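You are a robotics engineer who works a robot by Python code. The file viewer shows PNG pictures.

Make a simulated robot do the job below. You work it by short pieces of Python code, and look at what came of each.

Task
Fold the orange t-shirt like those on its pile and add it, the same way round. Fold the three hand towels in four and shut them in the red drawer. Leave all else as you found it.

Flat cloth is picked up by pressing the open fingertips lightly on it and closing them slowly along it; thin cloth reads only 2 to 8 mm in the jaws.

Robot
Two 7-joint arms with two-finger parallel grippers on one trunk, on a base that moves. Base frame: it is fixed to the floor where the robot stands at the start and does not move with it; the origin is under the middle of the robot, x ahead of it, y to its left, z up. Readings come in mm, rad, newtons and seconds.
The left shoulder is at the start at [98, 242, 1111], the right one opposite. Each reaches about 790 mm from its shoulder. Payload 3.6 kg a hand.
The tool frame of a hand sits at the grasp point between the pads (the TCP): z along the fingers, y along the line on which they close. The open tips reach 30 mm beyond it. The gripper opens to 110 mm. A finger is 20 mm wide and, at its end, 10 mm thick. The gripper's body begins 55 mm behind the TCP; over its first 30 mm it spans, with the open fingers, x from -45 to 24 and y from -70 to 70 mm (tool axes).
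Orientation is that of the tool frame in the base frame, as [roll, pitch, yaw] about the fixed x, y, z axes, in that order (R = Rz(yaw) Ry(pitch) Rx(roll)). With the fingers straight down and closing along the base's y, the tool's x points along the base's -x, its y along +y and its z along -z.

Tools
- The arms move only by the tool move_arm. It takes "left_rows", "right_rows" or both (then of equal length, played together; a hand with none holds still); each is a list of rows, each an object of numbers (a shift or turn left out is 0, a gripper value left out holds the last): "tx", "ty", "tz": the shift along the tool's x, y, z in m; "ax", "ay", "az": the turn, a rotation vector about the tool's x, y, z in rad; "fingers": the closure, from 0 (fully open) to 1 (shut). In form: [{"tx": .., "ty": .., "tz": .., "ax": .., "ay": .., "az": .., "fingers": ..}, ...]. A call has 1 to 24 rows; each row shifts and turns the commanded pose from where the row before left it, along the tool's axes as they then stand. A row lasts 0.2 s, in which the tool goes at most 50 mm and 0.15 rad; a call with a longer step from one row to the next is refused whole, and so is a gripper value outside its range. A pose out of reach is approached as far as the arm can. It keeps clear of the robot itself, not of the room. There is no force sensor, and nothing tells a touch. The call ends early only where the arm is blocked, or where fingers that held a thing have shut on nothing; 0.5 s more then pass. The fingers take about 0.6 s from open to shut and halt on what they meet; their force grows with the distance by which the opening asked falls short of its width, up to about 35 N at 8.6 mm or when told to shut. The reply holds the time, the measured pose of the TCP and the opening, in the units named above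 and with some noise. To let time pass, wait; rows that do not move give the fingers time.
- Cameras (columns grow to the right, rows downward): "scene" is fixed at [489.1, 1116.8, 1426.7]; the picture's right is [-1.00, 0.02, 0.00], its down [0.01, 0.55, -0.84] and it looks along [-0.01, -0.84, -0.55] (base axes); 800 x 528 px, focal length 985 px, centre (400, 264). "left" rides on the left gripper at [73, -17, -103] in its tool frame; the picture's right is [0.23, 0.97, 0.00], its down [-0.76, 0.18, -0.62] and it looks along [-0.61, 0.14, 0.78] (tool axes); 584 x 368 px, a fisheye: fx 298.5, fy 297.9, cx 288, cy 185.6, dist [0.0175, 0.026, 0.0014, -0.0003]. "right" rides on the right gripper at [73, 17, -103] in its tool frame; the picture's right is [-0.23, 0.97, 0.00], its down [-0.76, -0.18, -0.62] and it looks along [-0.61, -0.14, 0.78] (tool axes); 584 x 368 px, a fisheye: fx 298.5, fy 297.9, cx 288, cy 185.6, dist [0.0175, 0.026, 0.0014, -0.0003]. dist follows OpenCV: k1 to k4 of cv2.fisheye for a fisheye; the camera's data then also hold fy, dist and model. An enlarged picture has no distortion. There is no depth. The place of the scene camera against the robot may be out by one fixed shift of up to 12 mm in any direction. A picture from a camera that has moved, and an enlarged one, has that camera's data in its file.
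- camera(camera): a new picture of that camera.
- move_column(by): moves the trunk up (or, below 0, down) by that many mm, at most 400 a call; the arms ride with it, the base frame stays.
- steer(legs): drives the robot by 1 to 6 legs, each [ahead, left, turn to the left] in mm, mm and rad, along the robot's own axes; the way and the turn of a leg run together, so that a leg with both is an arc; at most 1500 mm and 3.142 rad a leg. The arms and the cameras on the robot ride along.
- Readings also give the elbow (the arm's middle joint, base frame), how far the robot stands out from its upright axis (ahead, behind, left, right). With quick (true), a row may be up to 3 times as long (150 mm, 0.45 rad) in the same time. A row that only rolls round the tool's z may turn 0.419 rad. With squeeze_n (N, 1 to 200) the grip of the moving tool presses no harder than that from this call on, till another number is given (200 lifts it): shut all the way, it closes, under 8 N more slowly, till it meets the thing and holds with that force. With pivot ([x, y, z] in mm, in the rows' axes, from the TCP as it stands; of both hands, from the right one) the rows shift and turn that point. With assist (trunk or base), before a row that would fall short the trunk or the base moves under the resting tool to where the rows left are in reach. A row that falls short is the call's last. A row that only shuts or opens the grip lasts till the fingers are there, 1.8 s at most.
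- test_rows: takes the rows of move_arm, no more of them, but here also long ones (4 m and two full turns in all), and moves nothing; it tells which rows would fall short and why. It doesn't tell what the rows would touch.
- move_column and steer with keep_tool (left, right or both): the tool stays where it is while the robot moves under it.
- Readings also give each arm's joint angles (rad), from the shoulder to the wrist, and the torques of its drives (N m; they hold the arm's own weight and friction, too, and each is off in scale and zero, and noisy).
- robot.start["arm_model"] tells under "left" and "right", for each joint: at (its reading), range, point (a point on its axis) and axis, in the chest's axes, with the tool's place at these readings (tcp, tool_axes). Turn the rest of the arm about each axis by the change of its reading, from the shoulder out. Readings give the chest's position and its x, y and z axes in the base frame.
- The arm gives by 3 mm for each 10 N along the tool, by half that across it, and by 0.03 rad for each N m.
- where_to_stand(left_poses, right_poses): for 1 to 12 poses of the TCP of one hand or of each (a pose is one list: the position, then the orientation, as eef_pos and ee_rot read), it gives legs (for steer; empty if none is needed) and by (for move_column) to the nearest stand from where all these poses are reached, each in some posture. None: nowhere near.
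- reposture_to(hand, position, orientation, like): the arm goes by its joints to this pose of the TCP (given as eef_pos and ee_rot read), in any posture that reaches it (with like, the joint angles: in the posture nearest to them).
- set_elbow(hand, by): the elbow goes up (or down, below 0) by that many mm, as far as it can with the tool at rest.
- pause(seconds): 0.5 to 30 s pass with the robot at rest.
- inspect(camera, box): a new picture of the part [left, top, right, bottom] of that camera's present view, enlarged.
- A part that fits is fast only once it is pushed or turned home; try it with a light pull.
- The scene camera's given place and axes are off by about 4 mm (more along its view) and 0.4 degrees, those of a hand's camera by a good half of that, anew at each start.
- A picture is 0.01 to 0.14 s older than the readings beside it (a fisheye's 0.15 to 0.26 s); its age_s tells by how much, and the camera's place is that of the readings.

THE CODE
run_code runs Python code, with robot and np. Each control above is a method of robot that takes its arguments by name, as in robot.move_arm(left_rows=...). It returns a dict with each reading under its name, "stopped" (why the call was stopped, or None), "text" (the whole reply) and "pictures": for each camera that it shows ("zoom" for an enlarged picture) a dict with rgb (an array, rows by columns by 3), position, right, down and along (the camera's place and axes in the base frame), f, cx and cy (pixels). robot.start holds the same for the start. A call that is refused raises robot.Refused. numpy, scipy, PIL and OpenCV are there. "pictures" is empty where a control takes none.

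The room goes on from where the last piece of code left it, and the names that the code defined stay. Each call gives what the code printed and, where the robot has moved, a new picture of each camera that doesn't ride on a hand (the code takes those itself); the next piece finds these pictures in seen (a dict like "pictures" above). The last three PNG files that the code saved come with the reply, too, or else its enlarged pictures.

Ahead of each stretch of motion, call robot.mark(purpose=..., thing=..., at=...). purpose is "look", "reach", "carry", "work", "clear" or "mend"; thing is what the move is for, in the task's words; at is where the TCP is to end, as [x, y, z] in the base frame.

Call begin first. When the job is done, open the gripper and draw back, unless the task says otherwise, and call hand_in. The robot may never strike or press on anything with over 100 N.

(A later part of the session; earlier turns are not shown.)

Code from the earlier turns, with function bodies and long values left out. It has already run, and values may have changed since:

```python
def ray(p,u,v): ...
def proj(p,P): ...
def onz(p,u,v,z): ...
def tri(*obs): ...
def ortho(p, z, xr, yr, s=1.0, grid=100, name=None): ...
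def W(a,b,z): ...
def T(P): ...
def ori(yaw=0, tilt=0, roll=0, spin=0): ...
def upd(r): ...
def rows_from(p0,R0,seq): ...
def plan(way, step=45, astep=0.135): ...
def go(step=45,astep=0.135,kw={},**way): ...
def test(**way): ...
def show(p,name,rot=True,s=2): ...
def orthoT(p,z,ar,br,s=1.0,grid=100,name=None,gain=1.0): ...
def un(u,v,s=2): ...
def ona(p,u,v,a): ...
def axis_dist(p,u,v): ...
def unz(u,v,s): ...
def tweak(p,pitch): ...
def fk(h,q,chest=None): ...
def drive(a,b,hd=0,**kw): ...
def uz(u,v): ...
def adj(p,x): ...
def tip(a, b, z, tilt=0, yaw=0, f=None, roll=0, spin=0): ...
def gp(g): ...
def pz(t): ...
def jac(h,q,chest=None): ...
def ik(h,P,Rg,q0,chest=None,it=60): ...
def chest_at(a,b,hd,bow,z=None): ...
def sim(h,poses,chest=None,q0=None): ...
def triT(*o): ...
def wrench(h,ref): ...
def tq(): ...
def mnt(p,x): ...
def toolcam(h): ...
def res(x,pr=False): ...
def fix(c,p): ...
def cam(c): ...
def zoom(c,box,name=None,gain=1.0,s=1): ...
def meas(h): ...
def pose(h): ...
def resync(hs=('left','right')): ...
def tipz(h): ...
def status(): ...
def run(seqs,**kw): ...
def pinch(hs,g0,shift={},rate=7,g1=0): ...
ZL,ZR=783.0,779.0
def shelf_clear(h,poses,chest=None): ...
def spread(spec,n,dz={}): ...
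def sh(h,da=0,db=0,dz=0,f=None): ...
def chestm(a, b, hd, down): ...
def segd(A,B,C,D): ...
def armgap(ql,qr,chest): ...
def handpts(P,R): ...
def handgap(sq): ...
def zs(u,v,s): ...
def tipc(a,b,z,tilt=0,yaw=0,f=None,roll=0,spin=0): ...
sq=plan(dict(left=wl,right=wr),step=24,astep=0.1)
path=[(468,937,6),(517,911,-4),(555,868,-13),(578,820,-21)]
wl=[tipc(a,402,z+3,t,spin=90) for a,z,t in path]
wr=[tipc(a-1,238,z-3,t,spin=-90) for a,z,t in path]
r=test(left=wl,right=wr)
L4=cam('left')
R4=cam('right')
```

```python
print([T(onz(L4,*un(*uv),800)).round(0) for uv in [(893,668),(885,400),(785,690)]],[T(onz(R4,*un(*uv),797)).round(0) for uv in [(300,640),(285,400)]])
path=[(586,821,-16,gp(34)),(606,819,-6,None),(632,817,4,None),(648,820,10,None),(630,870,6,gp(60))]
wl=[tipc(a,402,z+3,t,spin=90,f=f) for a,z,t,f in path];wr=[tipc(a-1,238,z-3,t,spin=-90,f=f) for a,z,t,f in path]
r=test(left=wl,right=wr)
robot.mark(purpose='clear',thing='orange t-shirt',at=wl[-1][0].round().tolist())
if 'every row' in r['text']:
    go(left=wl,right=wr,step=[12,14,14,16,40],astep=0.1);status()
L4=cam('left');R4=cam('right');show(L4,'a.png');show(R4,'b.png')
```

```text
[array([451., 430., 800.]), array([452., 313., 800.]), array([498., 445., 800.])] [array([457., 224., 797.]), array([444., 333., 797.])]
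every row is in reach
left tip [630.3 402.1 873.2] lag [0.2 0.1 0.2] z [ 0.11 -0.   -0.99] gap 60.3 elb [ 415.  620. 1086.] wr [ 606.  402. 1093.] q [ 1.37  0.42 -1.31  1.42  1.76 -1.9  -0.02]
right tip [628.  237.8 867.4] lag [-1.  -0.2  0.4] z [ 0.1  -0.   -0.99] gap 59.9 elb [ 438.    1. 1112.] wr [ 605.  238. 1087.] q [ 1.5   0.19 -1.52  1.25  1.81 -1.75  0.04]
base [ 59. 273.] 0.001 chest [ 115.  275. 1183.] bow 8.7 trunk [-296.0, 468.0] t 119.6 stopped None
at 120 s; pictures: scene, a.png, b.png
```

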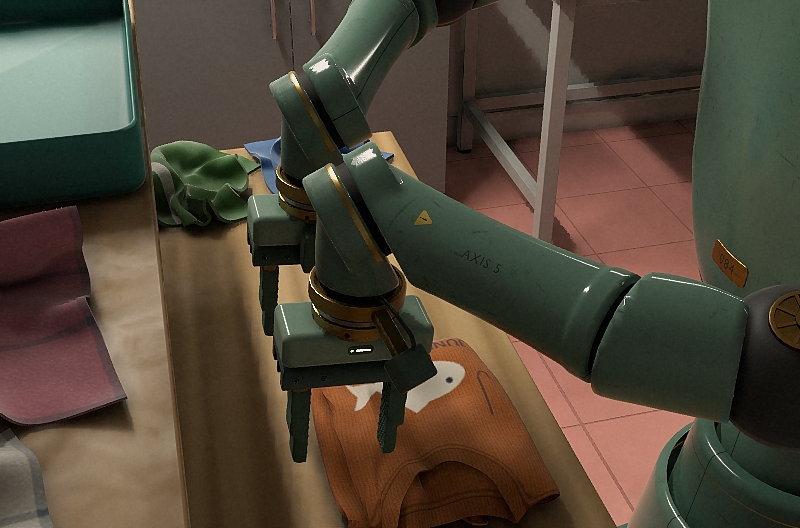

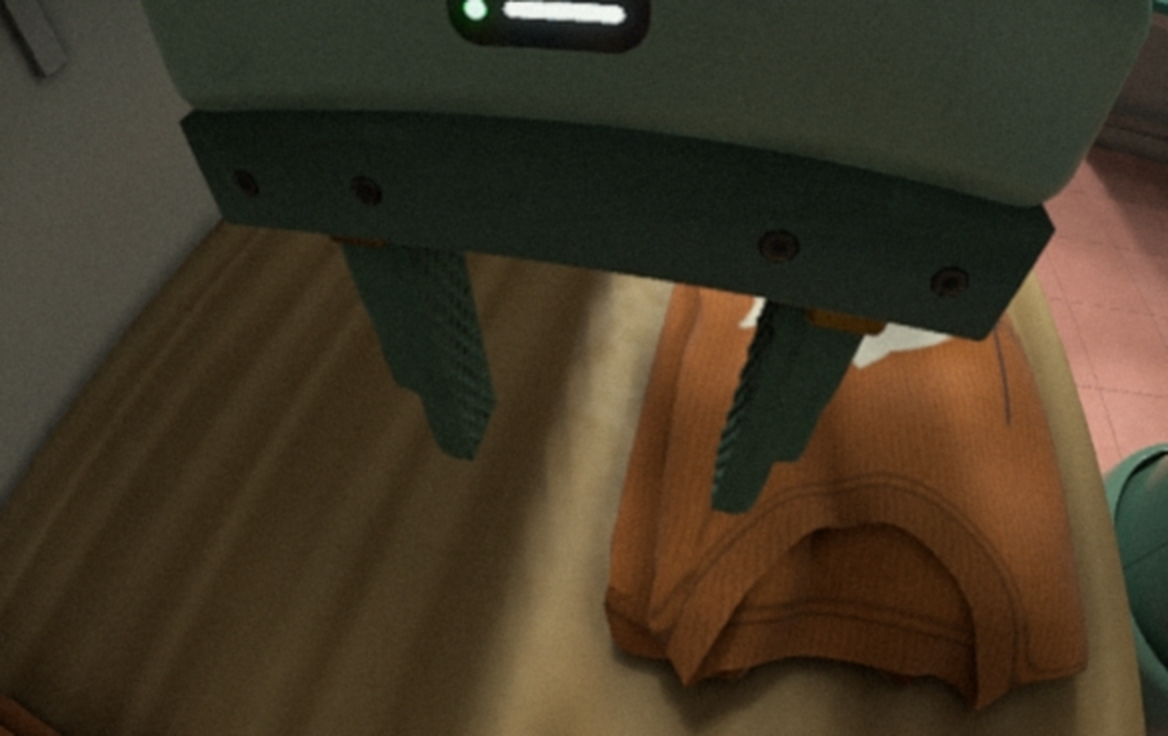

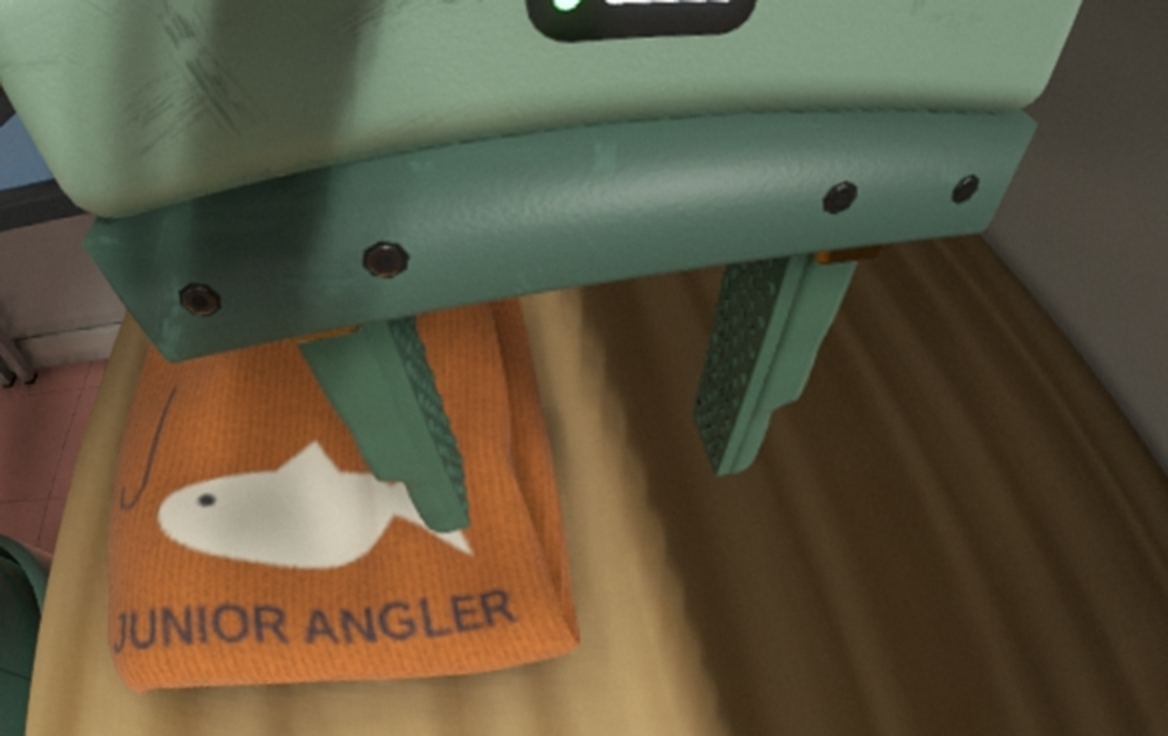

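```python
S=cam('scene')
print('near-left',triT((S,559,494),(L4,*un(1085,668))),'eye',triT((S,448.5,380),(R4,*un(206,500))),'neck',triT((S,450,461),(L4,*un(860,524))))
print([T(onz(L4,*un(*uv),795)).round(0) for uv in [(605,605),(675,290),(688,685),(978,708)]],[T(onz(R4,*un(*uv),790)).round(0) for uv in [(578,645),(135,692),(110,560),(350,680)]])
wl=[tip(560,398,ZL+62,0,spin=90,f=gp(80)),tip(543,396,ZL+42,0,spin=90),tip(543,396,ZL+18,0,spin=90),tip(543,396,ZL+10,0,spin=90)]
wr=[tip(558,244,ZR+62,0,spin=-90,f=gp(80)),tip(541,248,ZR+40,0,spin=-90),tip(541,248,ZR+16,0,spin=-90),tip(541,248,ZR+7,0,spin=-90)]
robot.mark(purpose='reach',thing='orange t-shirt',at=wl[-1][0].round().tolist())
go(left=wl,right=wr,step=[40,30,20,8]);status()
```

```text
near-left (array([446.8, 428. , 792.1]), [0.4, 0.4]) eye (array([498.7, 276.3, 807.9]), [1.5, 1.5]) neck (array([537.8, 380.7, 806.1]), [7.3, 7.3])
[array([634., 420., 795.]), array([632., 257., 795.]), array([600., 444., 795.]), array([496., 444., 795.])] [array([625., 212., 790.]), array([464., 210., 790.]), array([445., 263., 790.]), array([547., 211., 790.])]
left tip [542.8 395.7 794.8] lag [-0.3 -0.2  1.8] z [ 0.   -0.01 -1.  ] gap 80.3 elb [ 387.  640. 1043.] wr [ 542.  397. 1016.] q [ 1.21  0.5  -1.39  1.62  1.7  -1.83  0.1 ]
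right tip [540.2 247.7 788.8] lag [-0.8 -0.3  2.8] z [-0. -0. -1.] gap 79.9 elb [ 423.  -10. 1067.] wr [ 541.  247. 1009.] q [ 1.35  0.23 -1.61  1.44  1.74 -1.69  0.18]
base [ 59. 273.] 0.001 chest [ 115.  275. 1183.] bow 8.7 trunk [-296.0, 468.0] t 121.4 stopped None
at 121 s; pictures: scene
```

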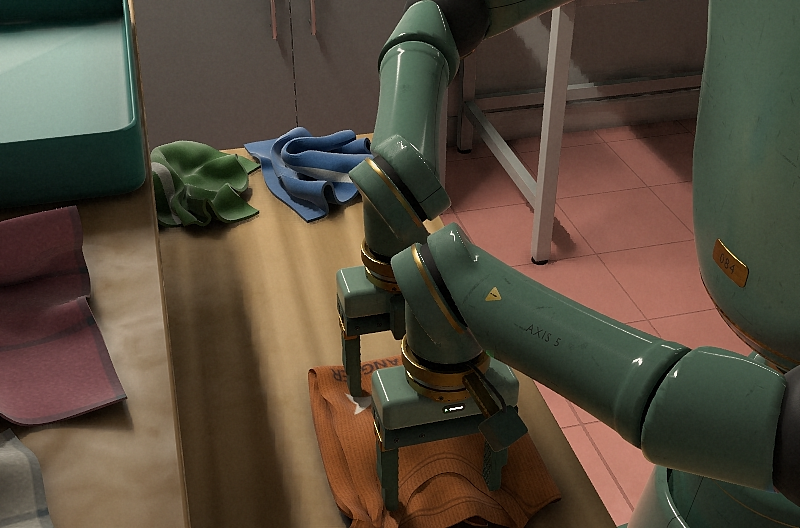

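```python
wl=[sh('left',-78,0,-0.5)];wr=[sh('right',-80,0,0)]
robot.mark(purpose='carry',thing='orange t-shirt',at=wl[-1][0].round().tolist())
go(left=wl,right=wr,step=20);status()
L4=cam('left');R4=cam('right');show(L4,'a.png');show(R4,'b.png')
for base in [(170,270,20,205),(180,270,24,205),(170,270,20,150)]:
    c=chestm(*base);print(base)
    ql=sim('left',[tipc(700,748,1000,70,roll=15,spin=90),tipc(935,748,972,80,roll=15,spin=90),tipc(770,748,837,58,roll=15,spin=90)],c)
    qr=sim('right',[tipc(700,586,1000,70,roll=15,spin=-90),tipc(935,586,972,80,roll=15,spin=-90),tipc(770,586,837,58,roll=15,spin=-90)],c)
```

```text
left tip [465.6 396.  794.3] lag [0.5 0.2 1.9] z [ 0.   -0.01 -1.  ] gap 80.3 elb [ 366.  669. 1035.] wr [ 464.  397. 1015.] q [ 1.15  0.6  -1.44  1.94  1.66 -1.87  0.34]
right tip [460.9 248.1 788.8] lag [-0.   0.1  2.8] z [-0.  0. -1.] gap 79.7 elb [ 418.  -33. 1063.] wr [ 461.  248. 1009.] q [ 1.34  0.3  -1.69  1.77  1.69 -1.71  0.46]
base [ 59. 273.] 0.001 chest [ 115.  274. 1182.] bow 8.7 trunk [-296.0, 468.0] t 122.7 stopped None
(170, 270, 20, 205)
left [ 673.  740. 1010.] err 0 worst 0 q [ 1.34  1.05 -1.05  2.1   0.72 -1.22 -0.23] elb [ 253.  833. 1020.] wr [ 500.  691. 1073.] d 350.0
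left [906. 740. 977.] err 0 worst 0 q [ 1.5   0.33 -1.13  0.9   0.21 -0.54 -0.41] elb [ 437.  705. 1003.] wr [ 726.  691. 1009.] d 566.0
left [745. 740. 852.] err 0 worst 0 q [ 1.25  0.77 -1.2   1.64  0.58 -1.03 -0.37] elb [319. 791. 965.] wr [590. 691. 950.] d 453.0
right [ 673.  578. 1010.] err 0 worst 0 q [ 1.92 -0.19 -1.72  1.53  1.2  -2.11  1.03] elb [ 606.  263. 1115.] wr [ 500.  529. 1073.] d 473.0
right [906. 578. 977.] err 0 worst 0 q [ 1.8  -0.26 -2.    0.62  0.64 -1.06  0.52] elb [ 595.  278. 1072.] wr [ 726.  529. 1009.] d 589.0
right [745. 578. 852.] err 0 worst 0 q [ 1.68 -0.16 -1.87  1.21  0.92 -1.56  0.82] elb [ 609.  254. 1037.] wr [590. 529. 950.] d 526.0
(180, 270, 24, 205)
left [ 673.  740. 1010.] err 0 worst 0 q [ 1.36  0.95 -1.06  2.07  0.73 -1.23 -0.26] elb [ 253.  829. 1011.] wr [ 500.  691. 1073.] d 357.0
left [906. 740. 977.] err 0 worst 0 q [ 1.52  0.22 -1.14  0.82  0.21 -0.5  -0.44] elb [ 436.  695. 1007.] wr [ 726.  691. 1009.] d 573.0
left [745. 740. 852.] err 0 worst 0 q [ 1.27  0.68 -1.21  1.6   0.59 -1.03 -0.41] elb [316. 786. 960.] wr [590. 691. 950.] d 460.0
right [ 673.  578. 1010.] err 0 worst 0 q [ 1.96 -0.11 -1.75  1.63  1.31 -2.22  1.17] elb [ 628.  275. 1125.] wr [ 500.  529. 1073.] d 454.0
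right [906. 578. 977.] err 0 worst 0 q [ 1.86 -0.08 -2.    0.91  0.68 -1.25  0.65] elb [ 638.  265. 1088.] wr [ 726.  529. 1009.] d 565.0
right [745. 578. 852.] err 0 worst 0 q [ 1.7  -0.06 -1.89  1.35  0.96 -1.66  0.93] elb [ 638.  259. 1043.] wr [590. 529. 950.] d 505.0
(170, 270, 20, 150)
left [ 673.  740. 1010.] err 0 worst 0 q [ 1.48  1.07 -0.95  2.17  0.94 -1.37 -0.25] elb [272. 843. 981.] wr [ 500.  691. 1073.] d 331.0
left [906. 740. 977.] err 0 worst 0 q [ 1.58  0.41 -1.06  1.12  0.4  -0.74 -0.49] elb [444. 734. 959.] wr [ 726.  691. 1009.] d 540.0
left [745. 740. 852.] err 0 worst 0 q [ 1.33  0.83 -1.1   1.8   0.74 -1.21 -0.39] elb [327. 809. 922.] wr [590. 691. 950.] d 418.0
right [ 673.  578. 1010.] err 0 worst 0 q [ 2.12 -0.18 -1.64  1.59  1.38 -2.2   1.07] elb [ 620.  267. 1100.] wr [ 500.  529. 1073.] d 462.0
right [906. 578. 977.] err 0 worst 0 q [ 1.98 -0.14 -1.88  0.9   0.73 -1.25  0.51] elb [ 635.  258. 1054.] wr [ 726.  529. 1009.] d 566.0
right [745. 578. 852.] err 0 worst 0 q [ 1.82 -0.11 -1.78  1.38  1.04 -1.74  0.86] elb [ 640.  250. 1009.] wr [590. 529. 950.] d 499.0
at 123 s; pictures: scene, a.png, b.png
```

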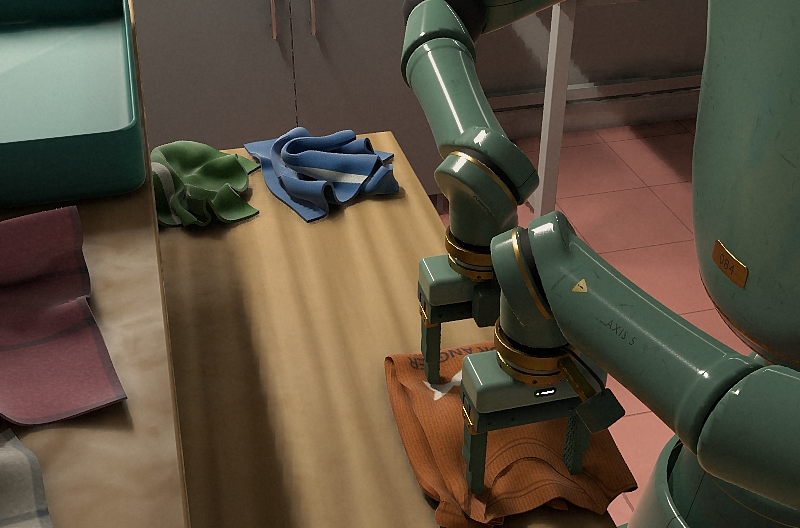

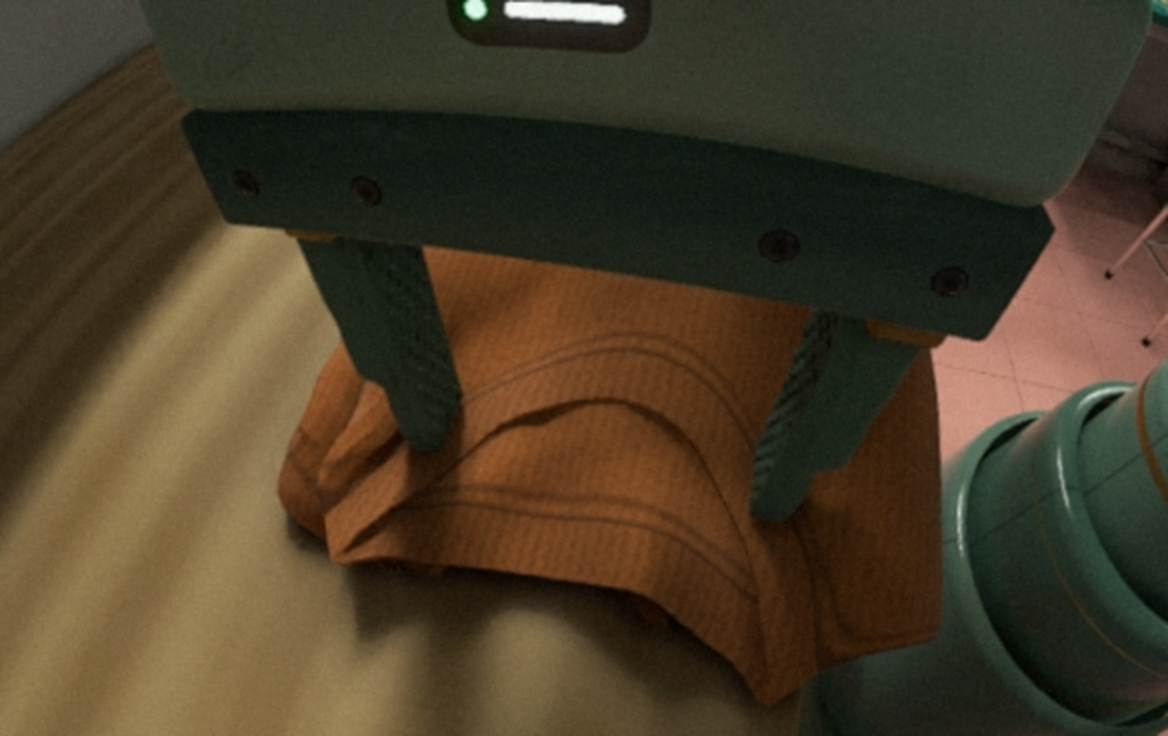

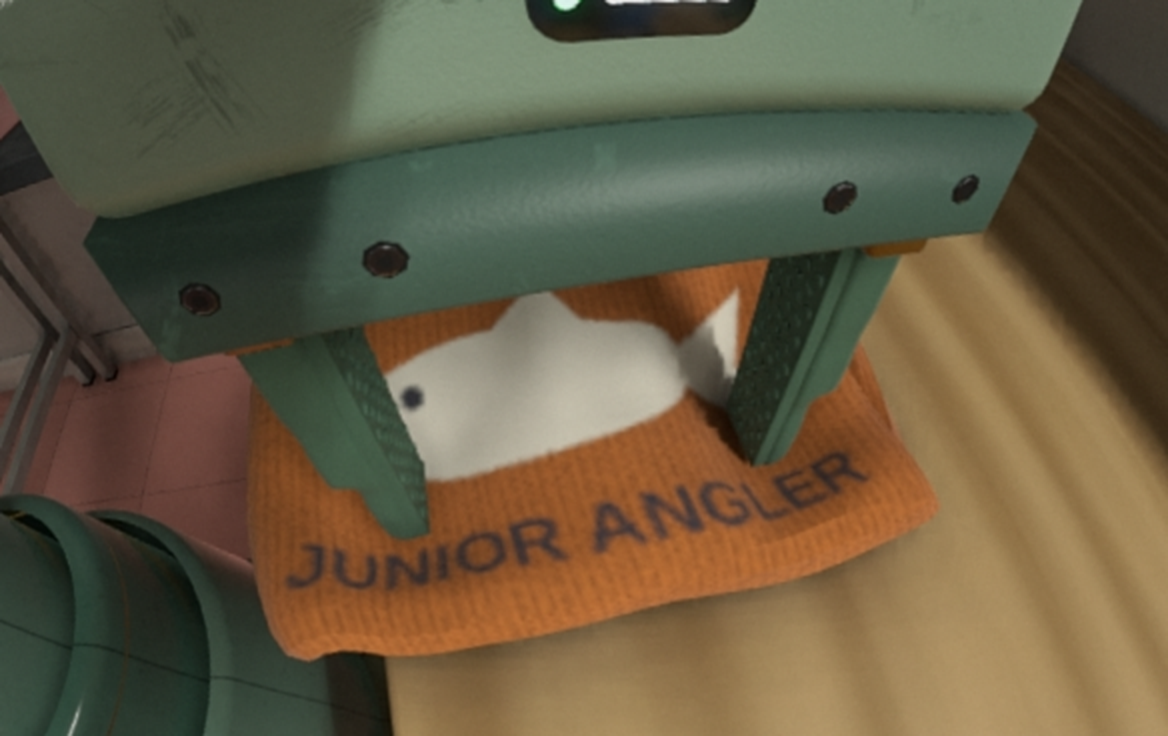

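```python
robot.mark(purpose='reach',thing='orange t-shirt',at=W(345,385,800).round().tolist())
go(left=[sh('left',0,0,22),sh('left',-15,0,62)],right=[sh('right',0,0,24),sh('right',-12,-8,64)],step=[25,45])
r=drive(-78,275,0);resync()
BL,BR=396,238
wl=[tipc(322,390,838,32,roll=7,spin=90,f=gp(84)),tipc(342,BL-14,800,66,roll=15,spin=90)];wr=[tipc(318,232,834,32,roll=7,spin=-90,f=gp(84)),tipc(340,BR-14,795,66,roll=15,spin=-90)]
r=test(left=wl+[tipc(398,BL,786,76,roll=15,spin=90)],right=wr+[tipc(395,BR,780,76,roll=15,spin=-90)])
if 'every row' in r['text']: go(left=wl,right=wr);status()
L4=cam('left');R4=cam('right')
Za=zoom('left',[200,20,400,240],'a.png',gain=1.6,s=1.7);Zb=zoom('right',[180,30,380,230],'b.png',gain=1.5,s=1.7);Zs=zoom('scene',[360,320,680,528],'c.png',gain=1.4,s=1.6)
```

```text
every row is in reach
left tip [343.  381.7 798.4] lag [ 1.  -0.2 -0.5] z [ 0.88  0.26 -0.39] gap 84.2 elb [210. 597. 966.] wr [148. 325. 887.] q [ 0.97  0.34 -1.94  1.96  0.75 -2.65  1.43]
right tip [340.8 224.  793.3] lag [ 0.8 -0.  -0.6] z [ 0.88  0.26 -0.39] gap 84.1 elb [ 232.  -79. 1008.] wr [147. 166. 881.] q [ 1.15  0.45 -2.18  2.06  0.07 -1.85  1.09]
base [-80. 279.] 0.0 chest [ -23.  276. 1183.] bow 8.7 trunk [-296.0, 467.0] t 127.7 stopped None
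at 128 s; pictures: scene, a.png, b.png, c.png
```

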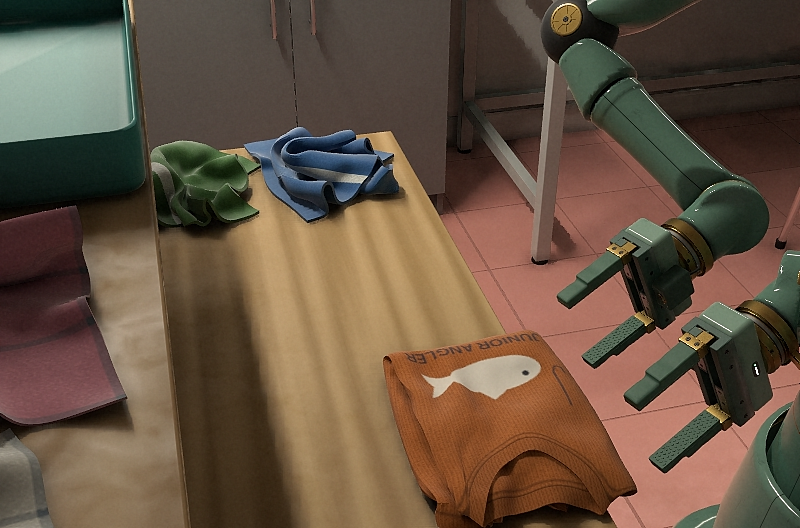

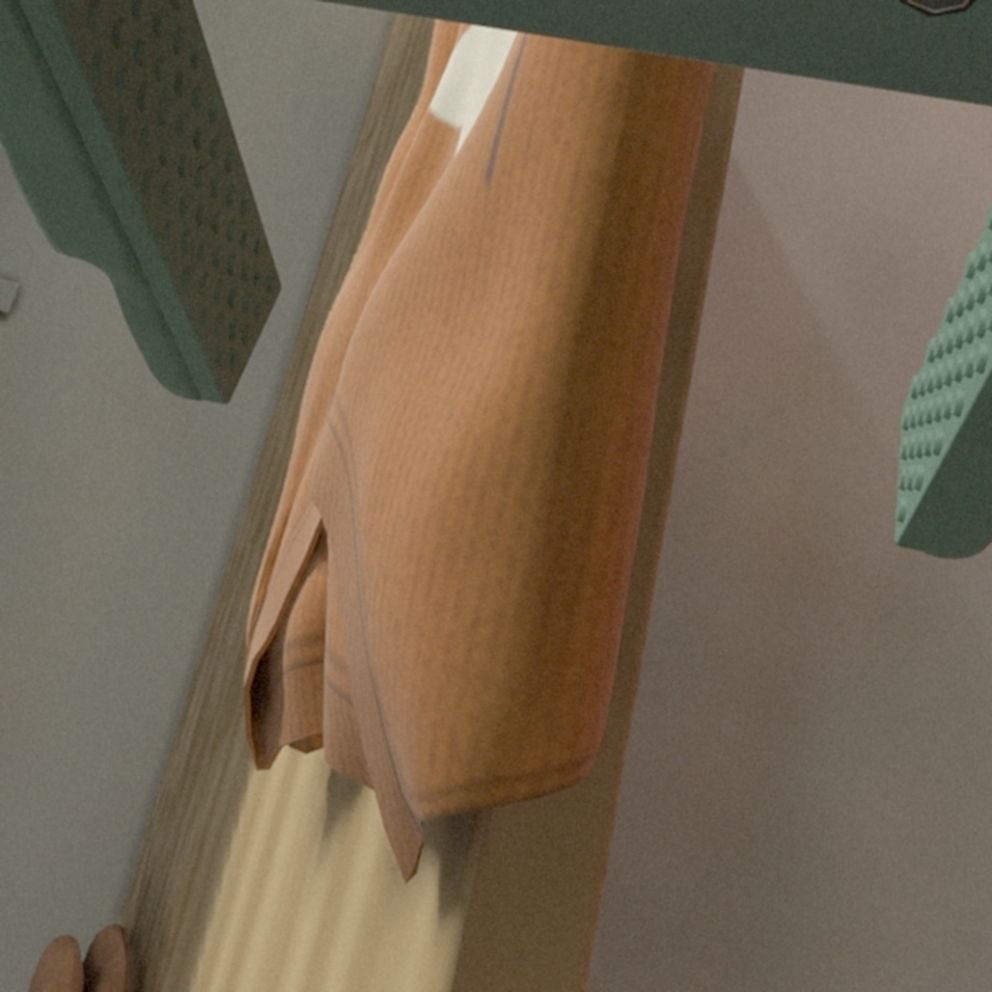

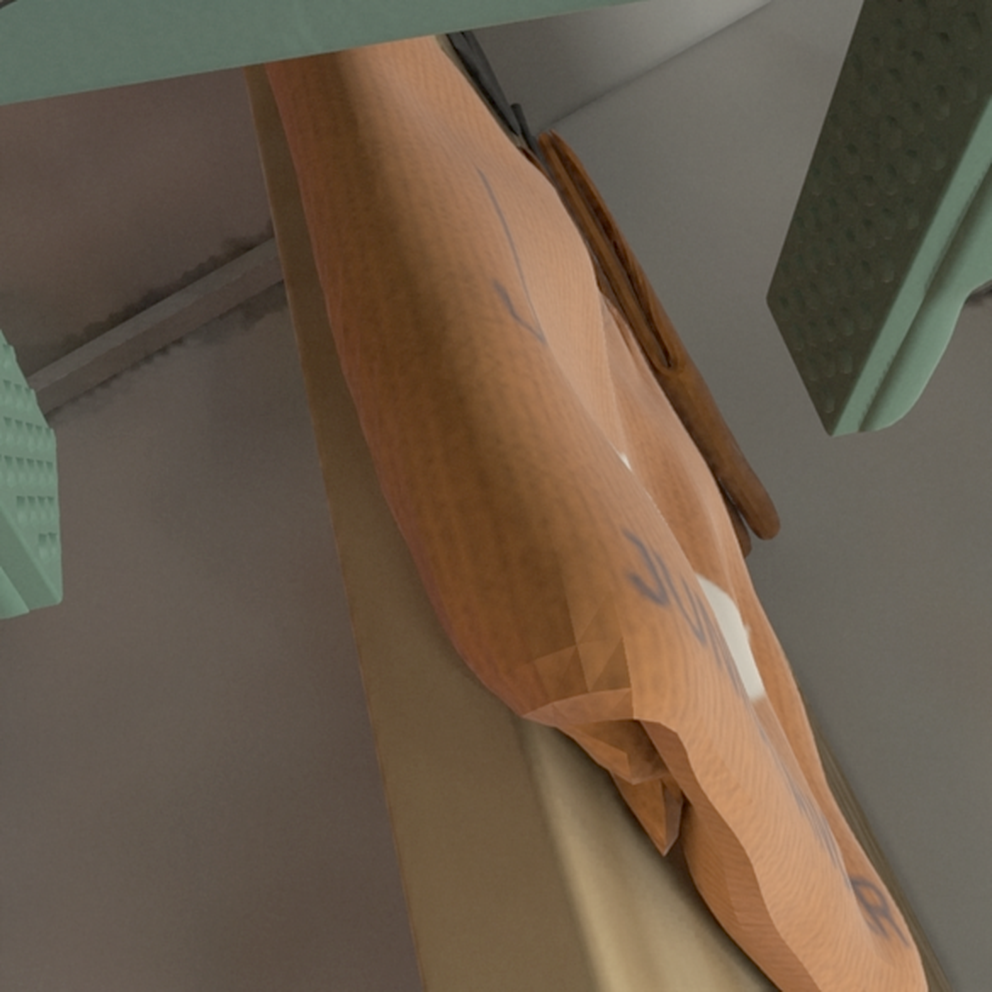

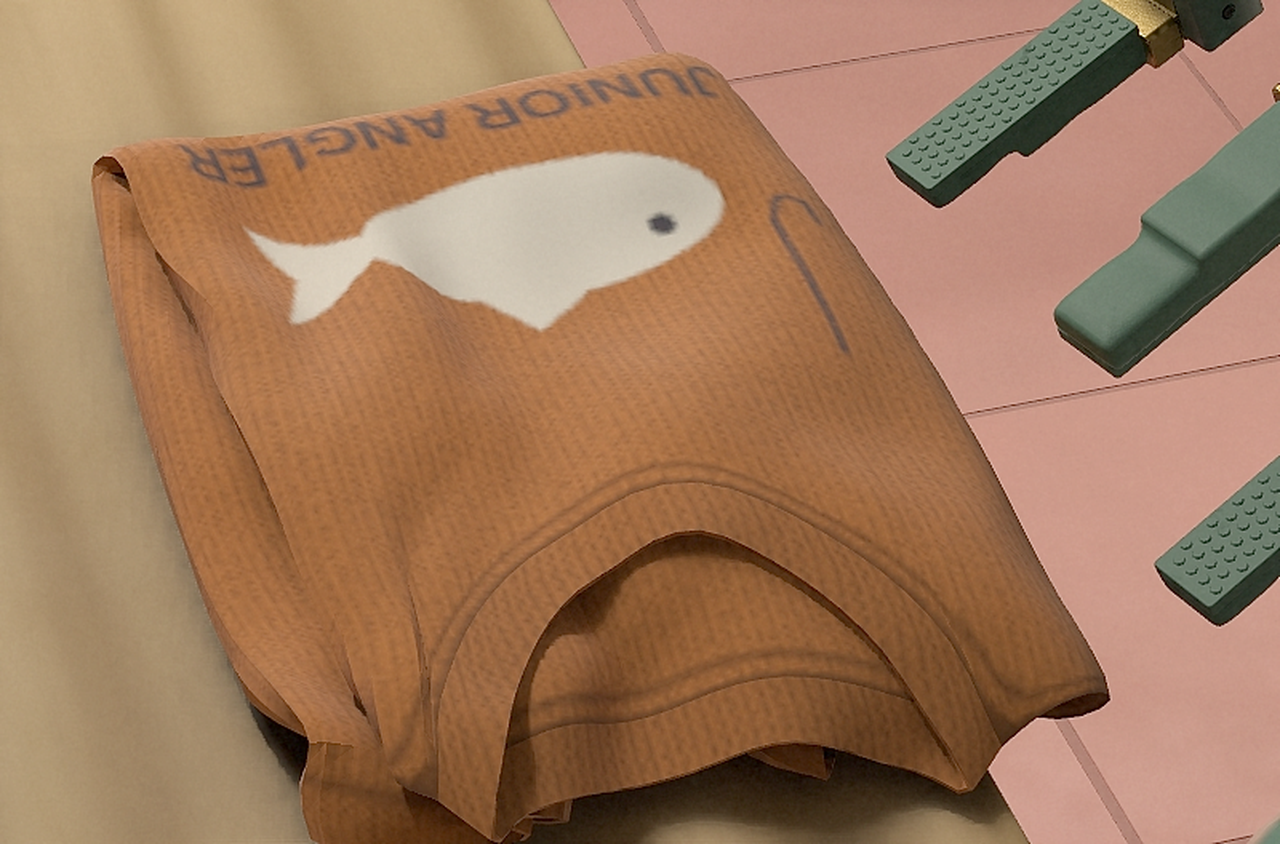

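```python
print('edge',[T(onz(Zs,*zs(*uv,1.6),782)).round(0) for uv in [(730,85),(850,240),(965,415),(1108,690)]],'fold',[T(onz(Zs,*zs(*uv,1.6),803)).round(0) for uv in [(660,53),(400,110),(105,157)]])
BL,BR=391,243
wl=[tipc(368,BL-8,793,73,roll=15,spin=90),tipc(398,BL,787,76,roll=15,spin=90)];wr=[tipc(365,BR-8,788,73,roll=15,spin=-90),tipc(395,BR,783,76,roll=15,spin=-90)]
robot.mark(purpose='reach',thing='orange t-shirt',at=wl[-1][0].round().tolist())
def grip(hs,f=1.0,**kw):
    return upd(robot.move_arm(**{h+'_rows':[dict(fingers=f)] for h in hs},**kw))
if go(left=wl,right=wr,step=[27,17]):
    status();grip(['left','right']);status()
L4=cam('left');R4=cam('right');show(L4,'a.png');show(R4,'b.png')
```

```text
edge [array([374., 207., 782.]), array([368., 274., 782.]), array([367., 341., 782.]), array([373., 431., 782.])] fold [array([398., 215., 803.]), array([471., 221., 803.]), array([548., 221., 803.])]
left tip [398.1 391.4 785.9] lag [ 0.1  0.4 -0.5] z [ 0.94  0.26 -0.23] gap 84.2 elb [235. 579. 986.] wr [192. 334. 839.] q [ 1.09  0.28 -2.1   1.73  0.62 -2.46  1.5 ]
right tip [396.4 243.  782.1] lag [ 1.4  0.  -0.3] z [ 0.94  0.26 -0.23] gap 84.1 elb [ 242.  -44. 1002.] wr [191. 186. 835.] q [ 1.15  0.33 -2.2   1.78 -0.05 -1.79  1.16]
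base [-80. 279.] 0.0 chest [ -23.  276. 1183.] bow 8.7 trunk [-296.0, 467.0] t 129.6 stopped None
left tip [398.4 390.6 786.6] lag [ 0.4 -0.4  0.1] z [ 0.94  0.26 -0.23] gap 7.4 elb [235. 578. 986.] wr [191. 333. 838.] q [ 1.09  0.27 -2.09  1.72  0.61 -2.46  1.5 ]
right tip [396.7 243.5 784.1] lag [1.7 0.5 1.5] z [ 0.94  0.26 -0.23] gap 7.0 elb [ 242.  -44. 1002.] wr [190. 186. 835.] q [ 1.15  0.33 -2.2   1.78 -0.05 -1.79  1.16]
base [-80. 279.] 0.0 chest [ -23.  276. 1183.] bow 8.7 trunk [-296.0, 467.0] t 130.8 stopped None
at 131 s; pictures: scene, a.png, b.png
```

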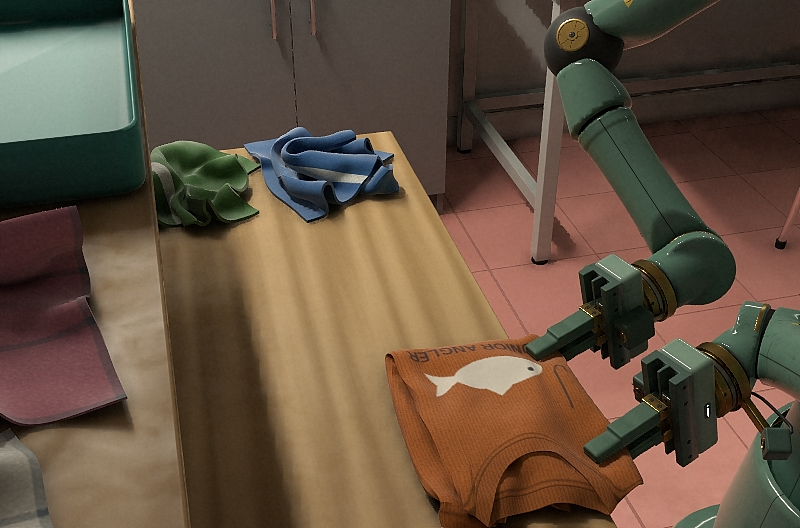

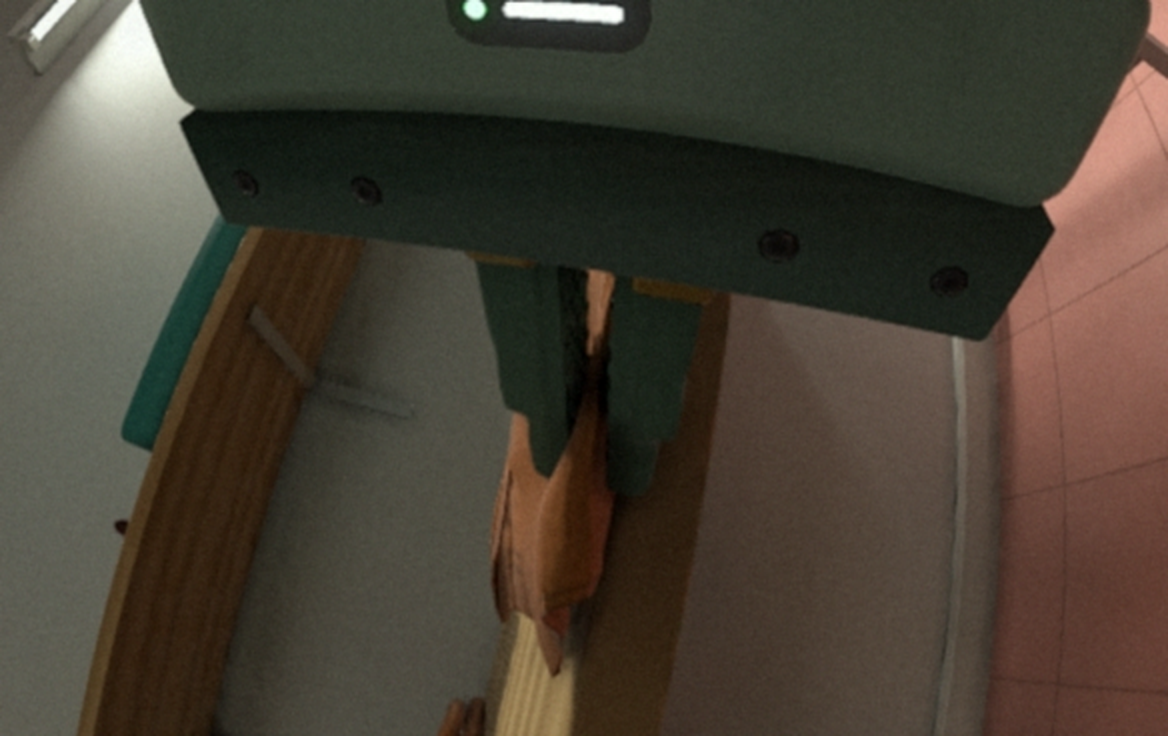

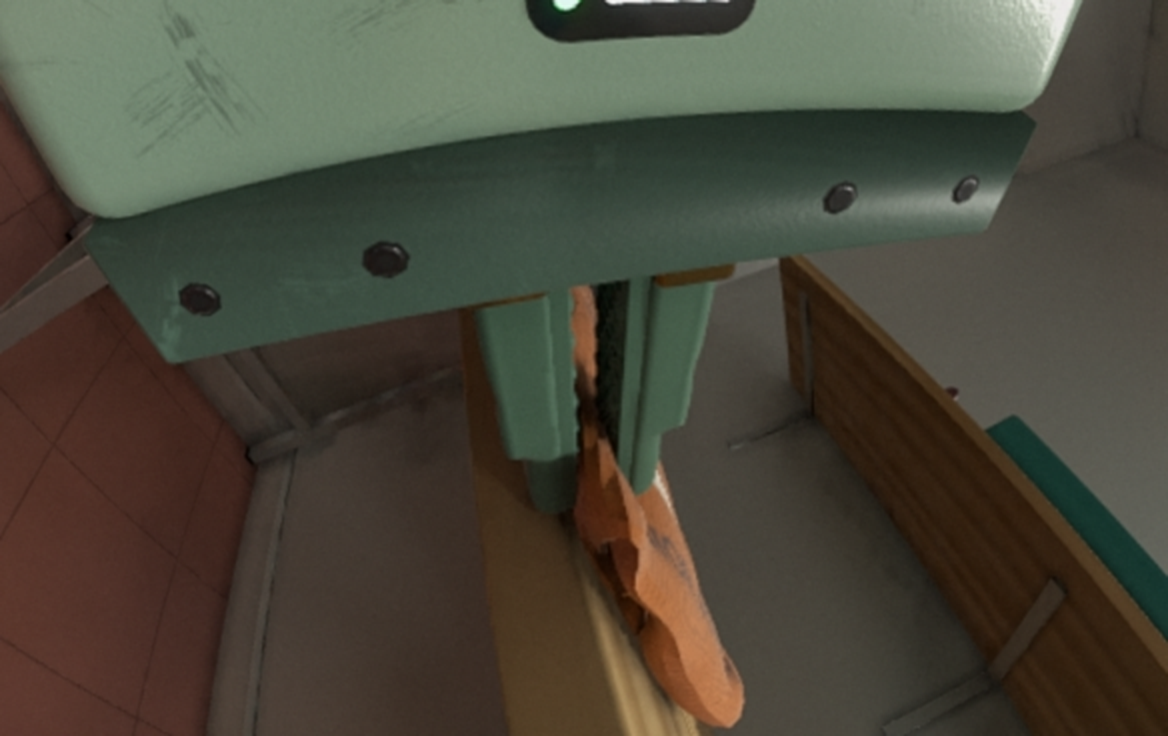

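```python
path=[(402,35,74),(412,110,68),(422,200,62),(430,290,57),(430,345,55)]
wl=[tipc(a,BL,787+z,t,roll=15,spin=90) for a,z,t in path];wr=[tipc(a-2,BR,783+z,t,roll=15,spin=-90) for a,z,t in path]
c=chestm(172,270,22,170)
ql=sim('left',wl[-1:]);qr=sim('right',wr[-1:])
pp=[(575,1130,55),(715,990,74),(935,972,80),(770,837,58)]
sim('left',[tipc(a,737,z,t,roll=15,spin=90) for a,z,t in pp],c,ql);sim('right',[tipc(a,589,z,t,roll=15,spin=-90) for a,z,t in pp],c,qr)
r=test(left=wl,right=wr)
robot.mark(purpose='carry',thing='orange t-shirt',at=W(745,730,852).round().tolist())
if 'every row' in r['text']: go(left=wl,right=wr,step=30,astep=0.1);status()
L4=cam('left');R4=cam('right');show(L4,'a.png');show(R4,'b.png')
```

```text
left [ 406.  383. 1149.] err 0 worst 0 q [ 0.83 -0.4  -0.48  2.19  0.45 -2.85 -0.29] elb [193. 385. 976.] wr [ 256.  334. 1254.] d 327.0
right [ 404.  235. 1145.] err 0 worst 0 q [ 1.93  0.55 -1.51  2.27  1.37 -1.74  0.62] elb [ 272. -103. 1238.] wr [ 254.  186. 1250.] d 307.0
left [ 551.  729. 1147.] err 63 worst 63 q [ 1.51 -0.4   0.44  2.17  0.77 -2.85 -1.18] elb [498. 545. 978.] wr [ 439.  685. 1224.] d 334.0
left [687. 729. 998.] err 0 worst 37 q [ 0.85 -0.03  0.06  2.11  0.63 -1.66 -1.26] elb [375. 605. 805.] wr [ 511.  680. 1049.] d 347.0
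left [906. 729. 977.] err 0 worst 0 q [ 1.29 -0.08 -0.12  1.02  0.19 -0.72 -1.36] elb [461. 618. 909.] wr [ 726.  680. 1009.] d 552.0
left [745. 729. 852.] err 0 worst 0 q [ 0.79 -0.02 -0.04  1.74  0.44 -1.43 -1.35] elb [360. 599. 793.] wr [590. 680. 950.] d 433.0
right [ 551.  581. 1147.] err 0 worst 0 q [ 2.57 -0.27 -1.48  1.47  2.07 -2.19  1.12] elb [ 537.  276. 1245.] wr [ 401.  532. 1252.] d 485.0
right [687. 581. 998.] err 0 worst 0 q [ 2.2  -0.19 -1.89  1.59  1.35 -2.02  1.16] elb [ 609.  277. 1144.] wr [ 511.  532. 1049.] d 462.0
right [906. 581. 977.] err 0 worst 0 q [ 2.01 -0.14 -2.09  0.9   0.82 -1.2   0.64] elb [ 630.  269. 1084.] wr [ 726.  532. 1009.] d 565.0
right [745. 581. 852.] err 0 worst 0 q [ 1.91 -0.13 -1.98  1.37  1.12 -1.6   0.97] elb [ 634.  267. 1057.] wr [590. 532. 950.] d 501.0
every row is in reach
left tip [ 430.1  391.5 1129.8] lag [ 0.   0.6 -0.7] z [ 0.79  0.26 -0.55] gap 7.0 elb [ 275.  622. 1276.] wr [ 255.  335. 1254.] q [ 2.06  0.43 -1.63  2.2   1.91 -2.44  1.13]
right tip [ 428.9  243.4 1126.2] lag [ 0.9  0.5 -0.3] z [ 0.79  0.26 -0.55] gap 6.8 elb [ 269. -102. 1252.] wr [ 254.  187. 1250.] q [ 1.98  0.55 -1.56  2.27  1.37 -1.7   0.63]
base [-80. 279.] 0.0 chest [ -23.  277. 1183.] bow 8.7 trunk [-296.0, 467.0] t 134.3 stopped None
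at 134 s; pictures: scene, a.png, b.png
```

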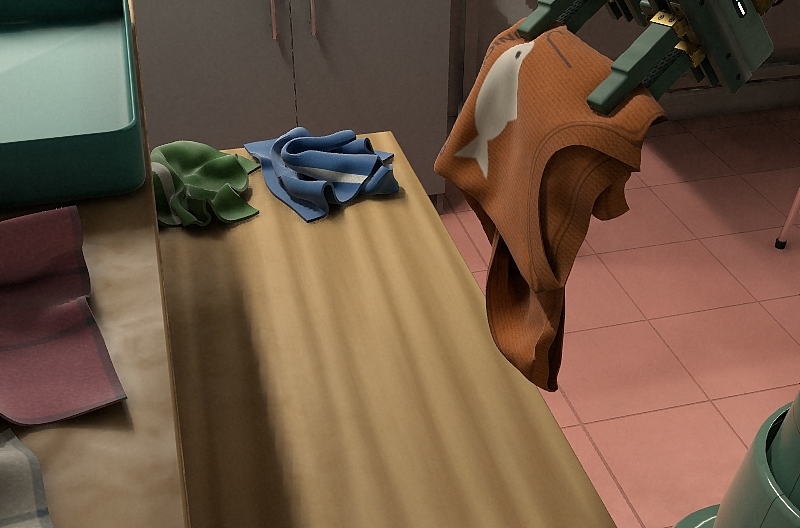

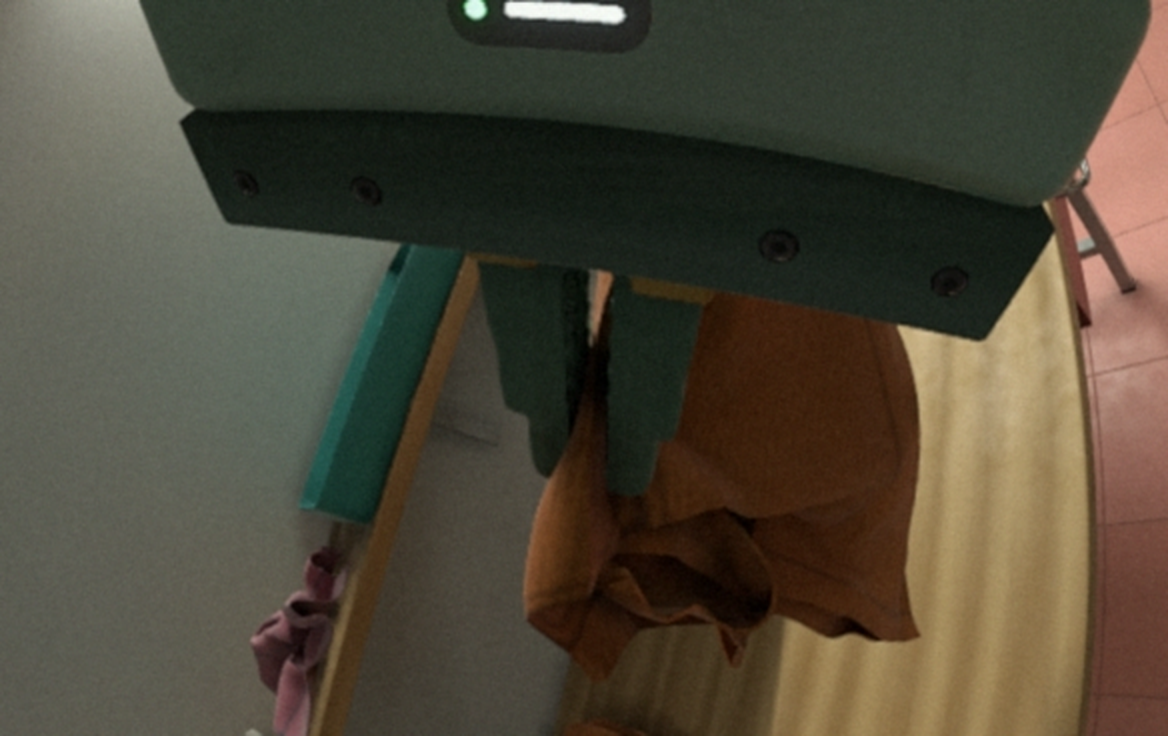

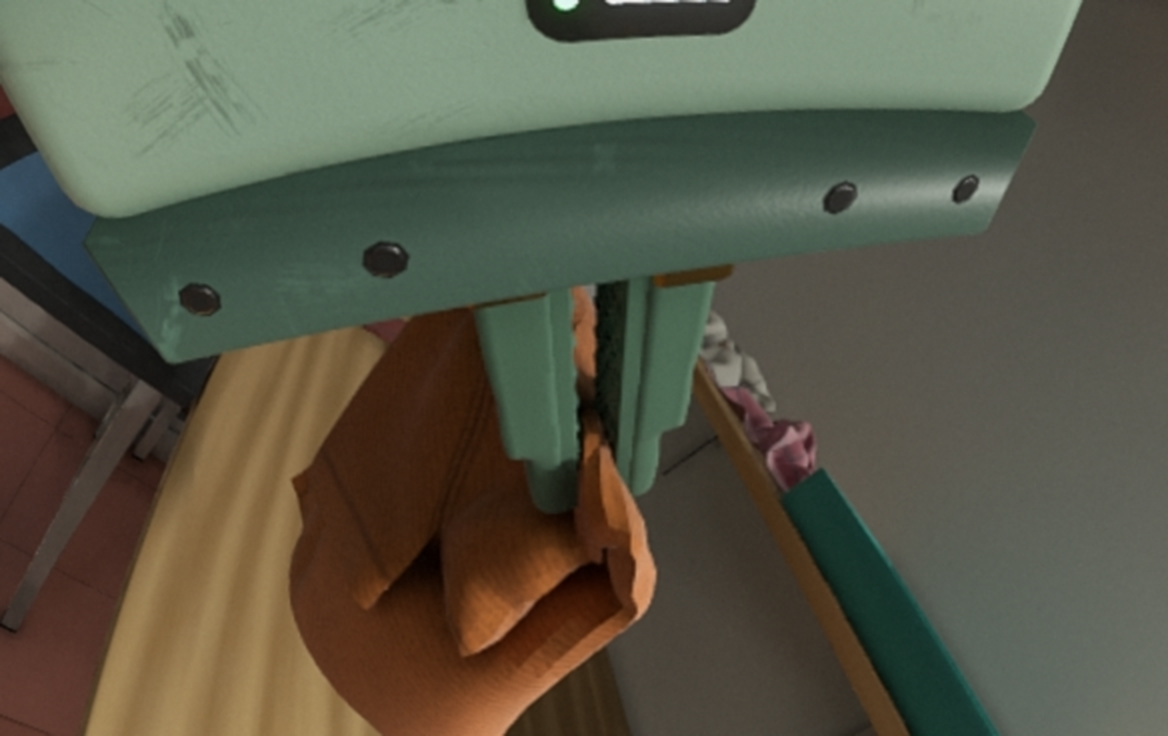

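```python
Zs=zoom('scene',[380,0,760,420],'c.png',gain=1.6,s=1.9)
Za=zoom('left',[100,10,340,250],'a.png',gain=1.9,s=1.7);Zb=zoom('right',[230,0,470,240],'b.png',gain=1.8,s=1.7)
```

```text
at 135 s; pictures: c.png, a.png, b.png
```

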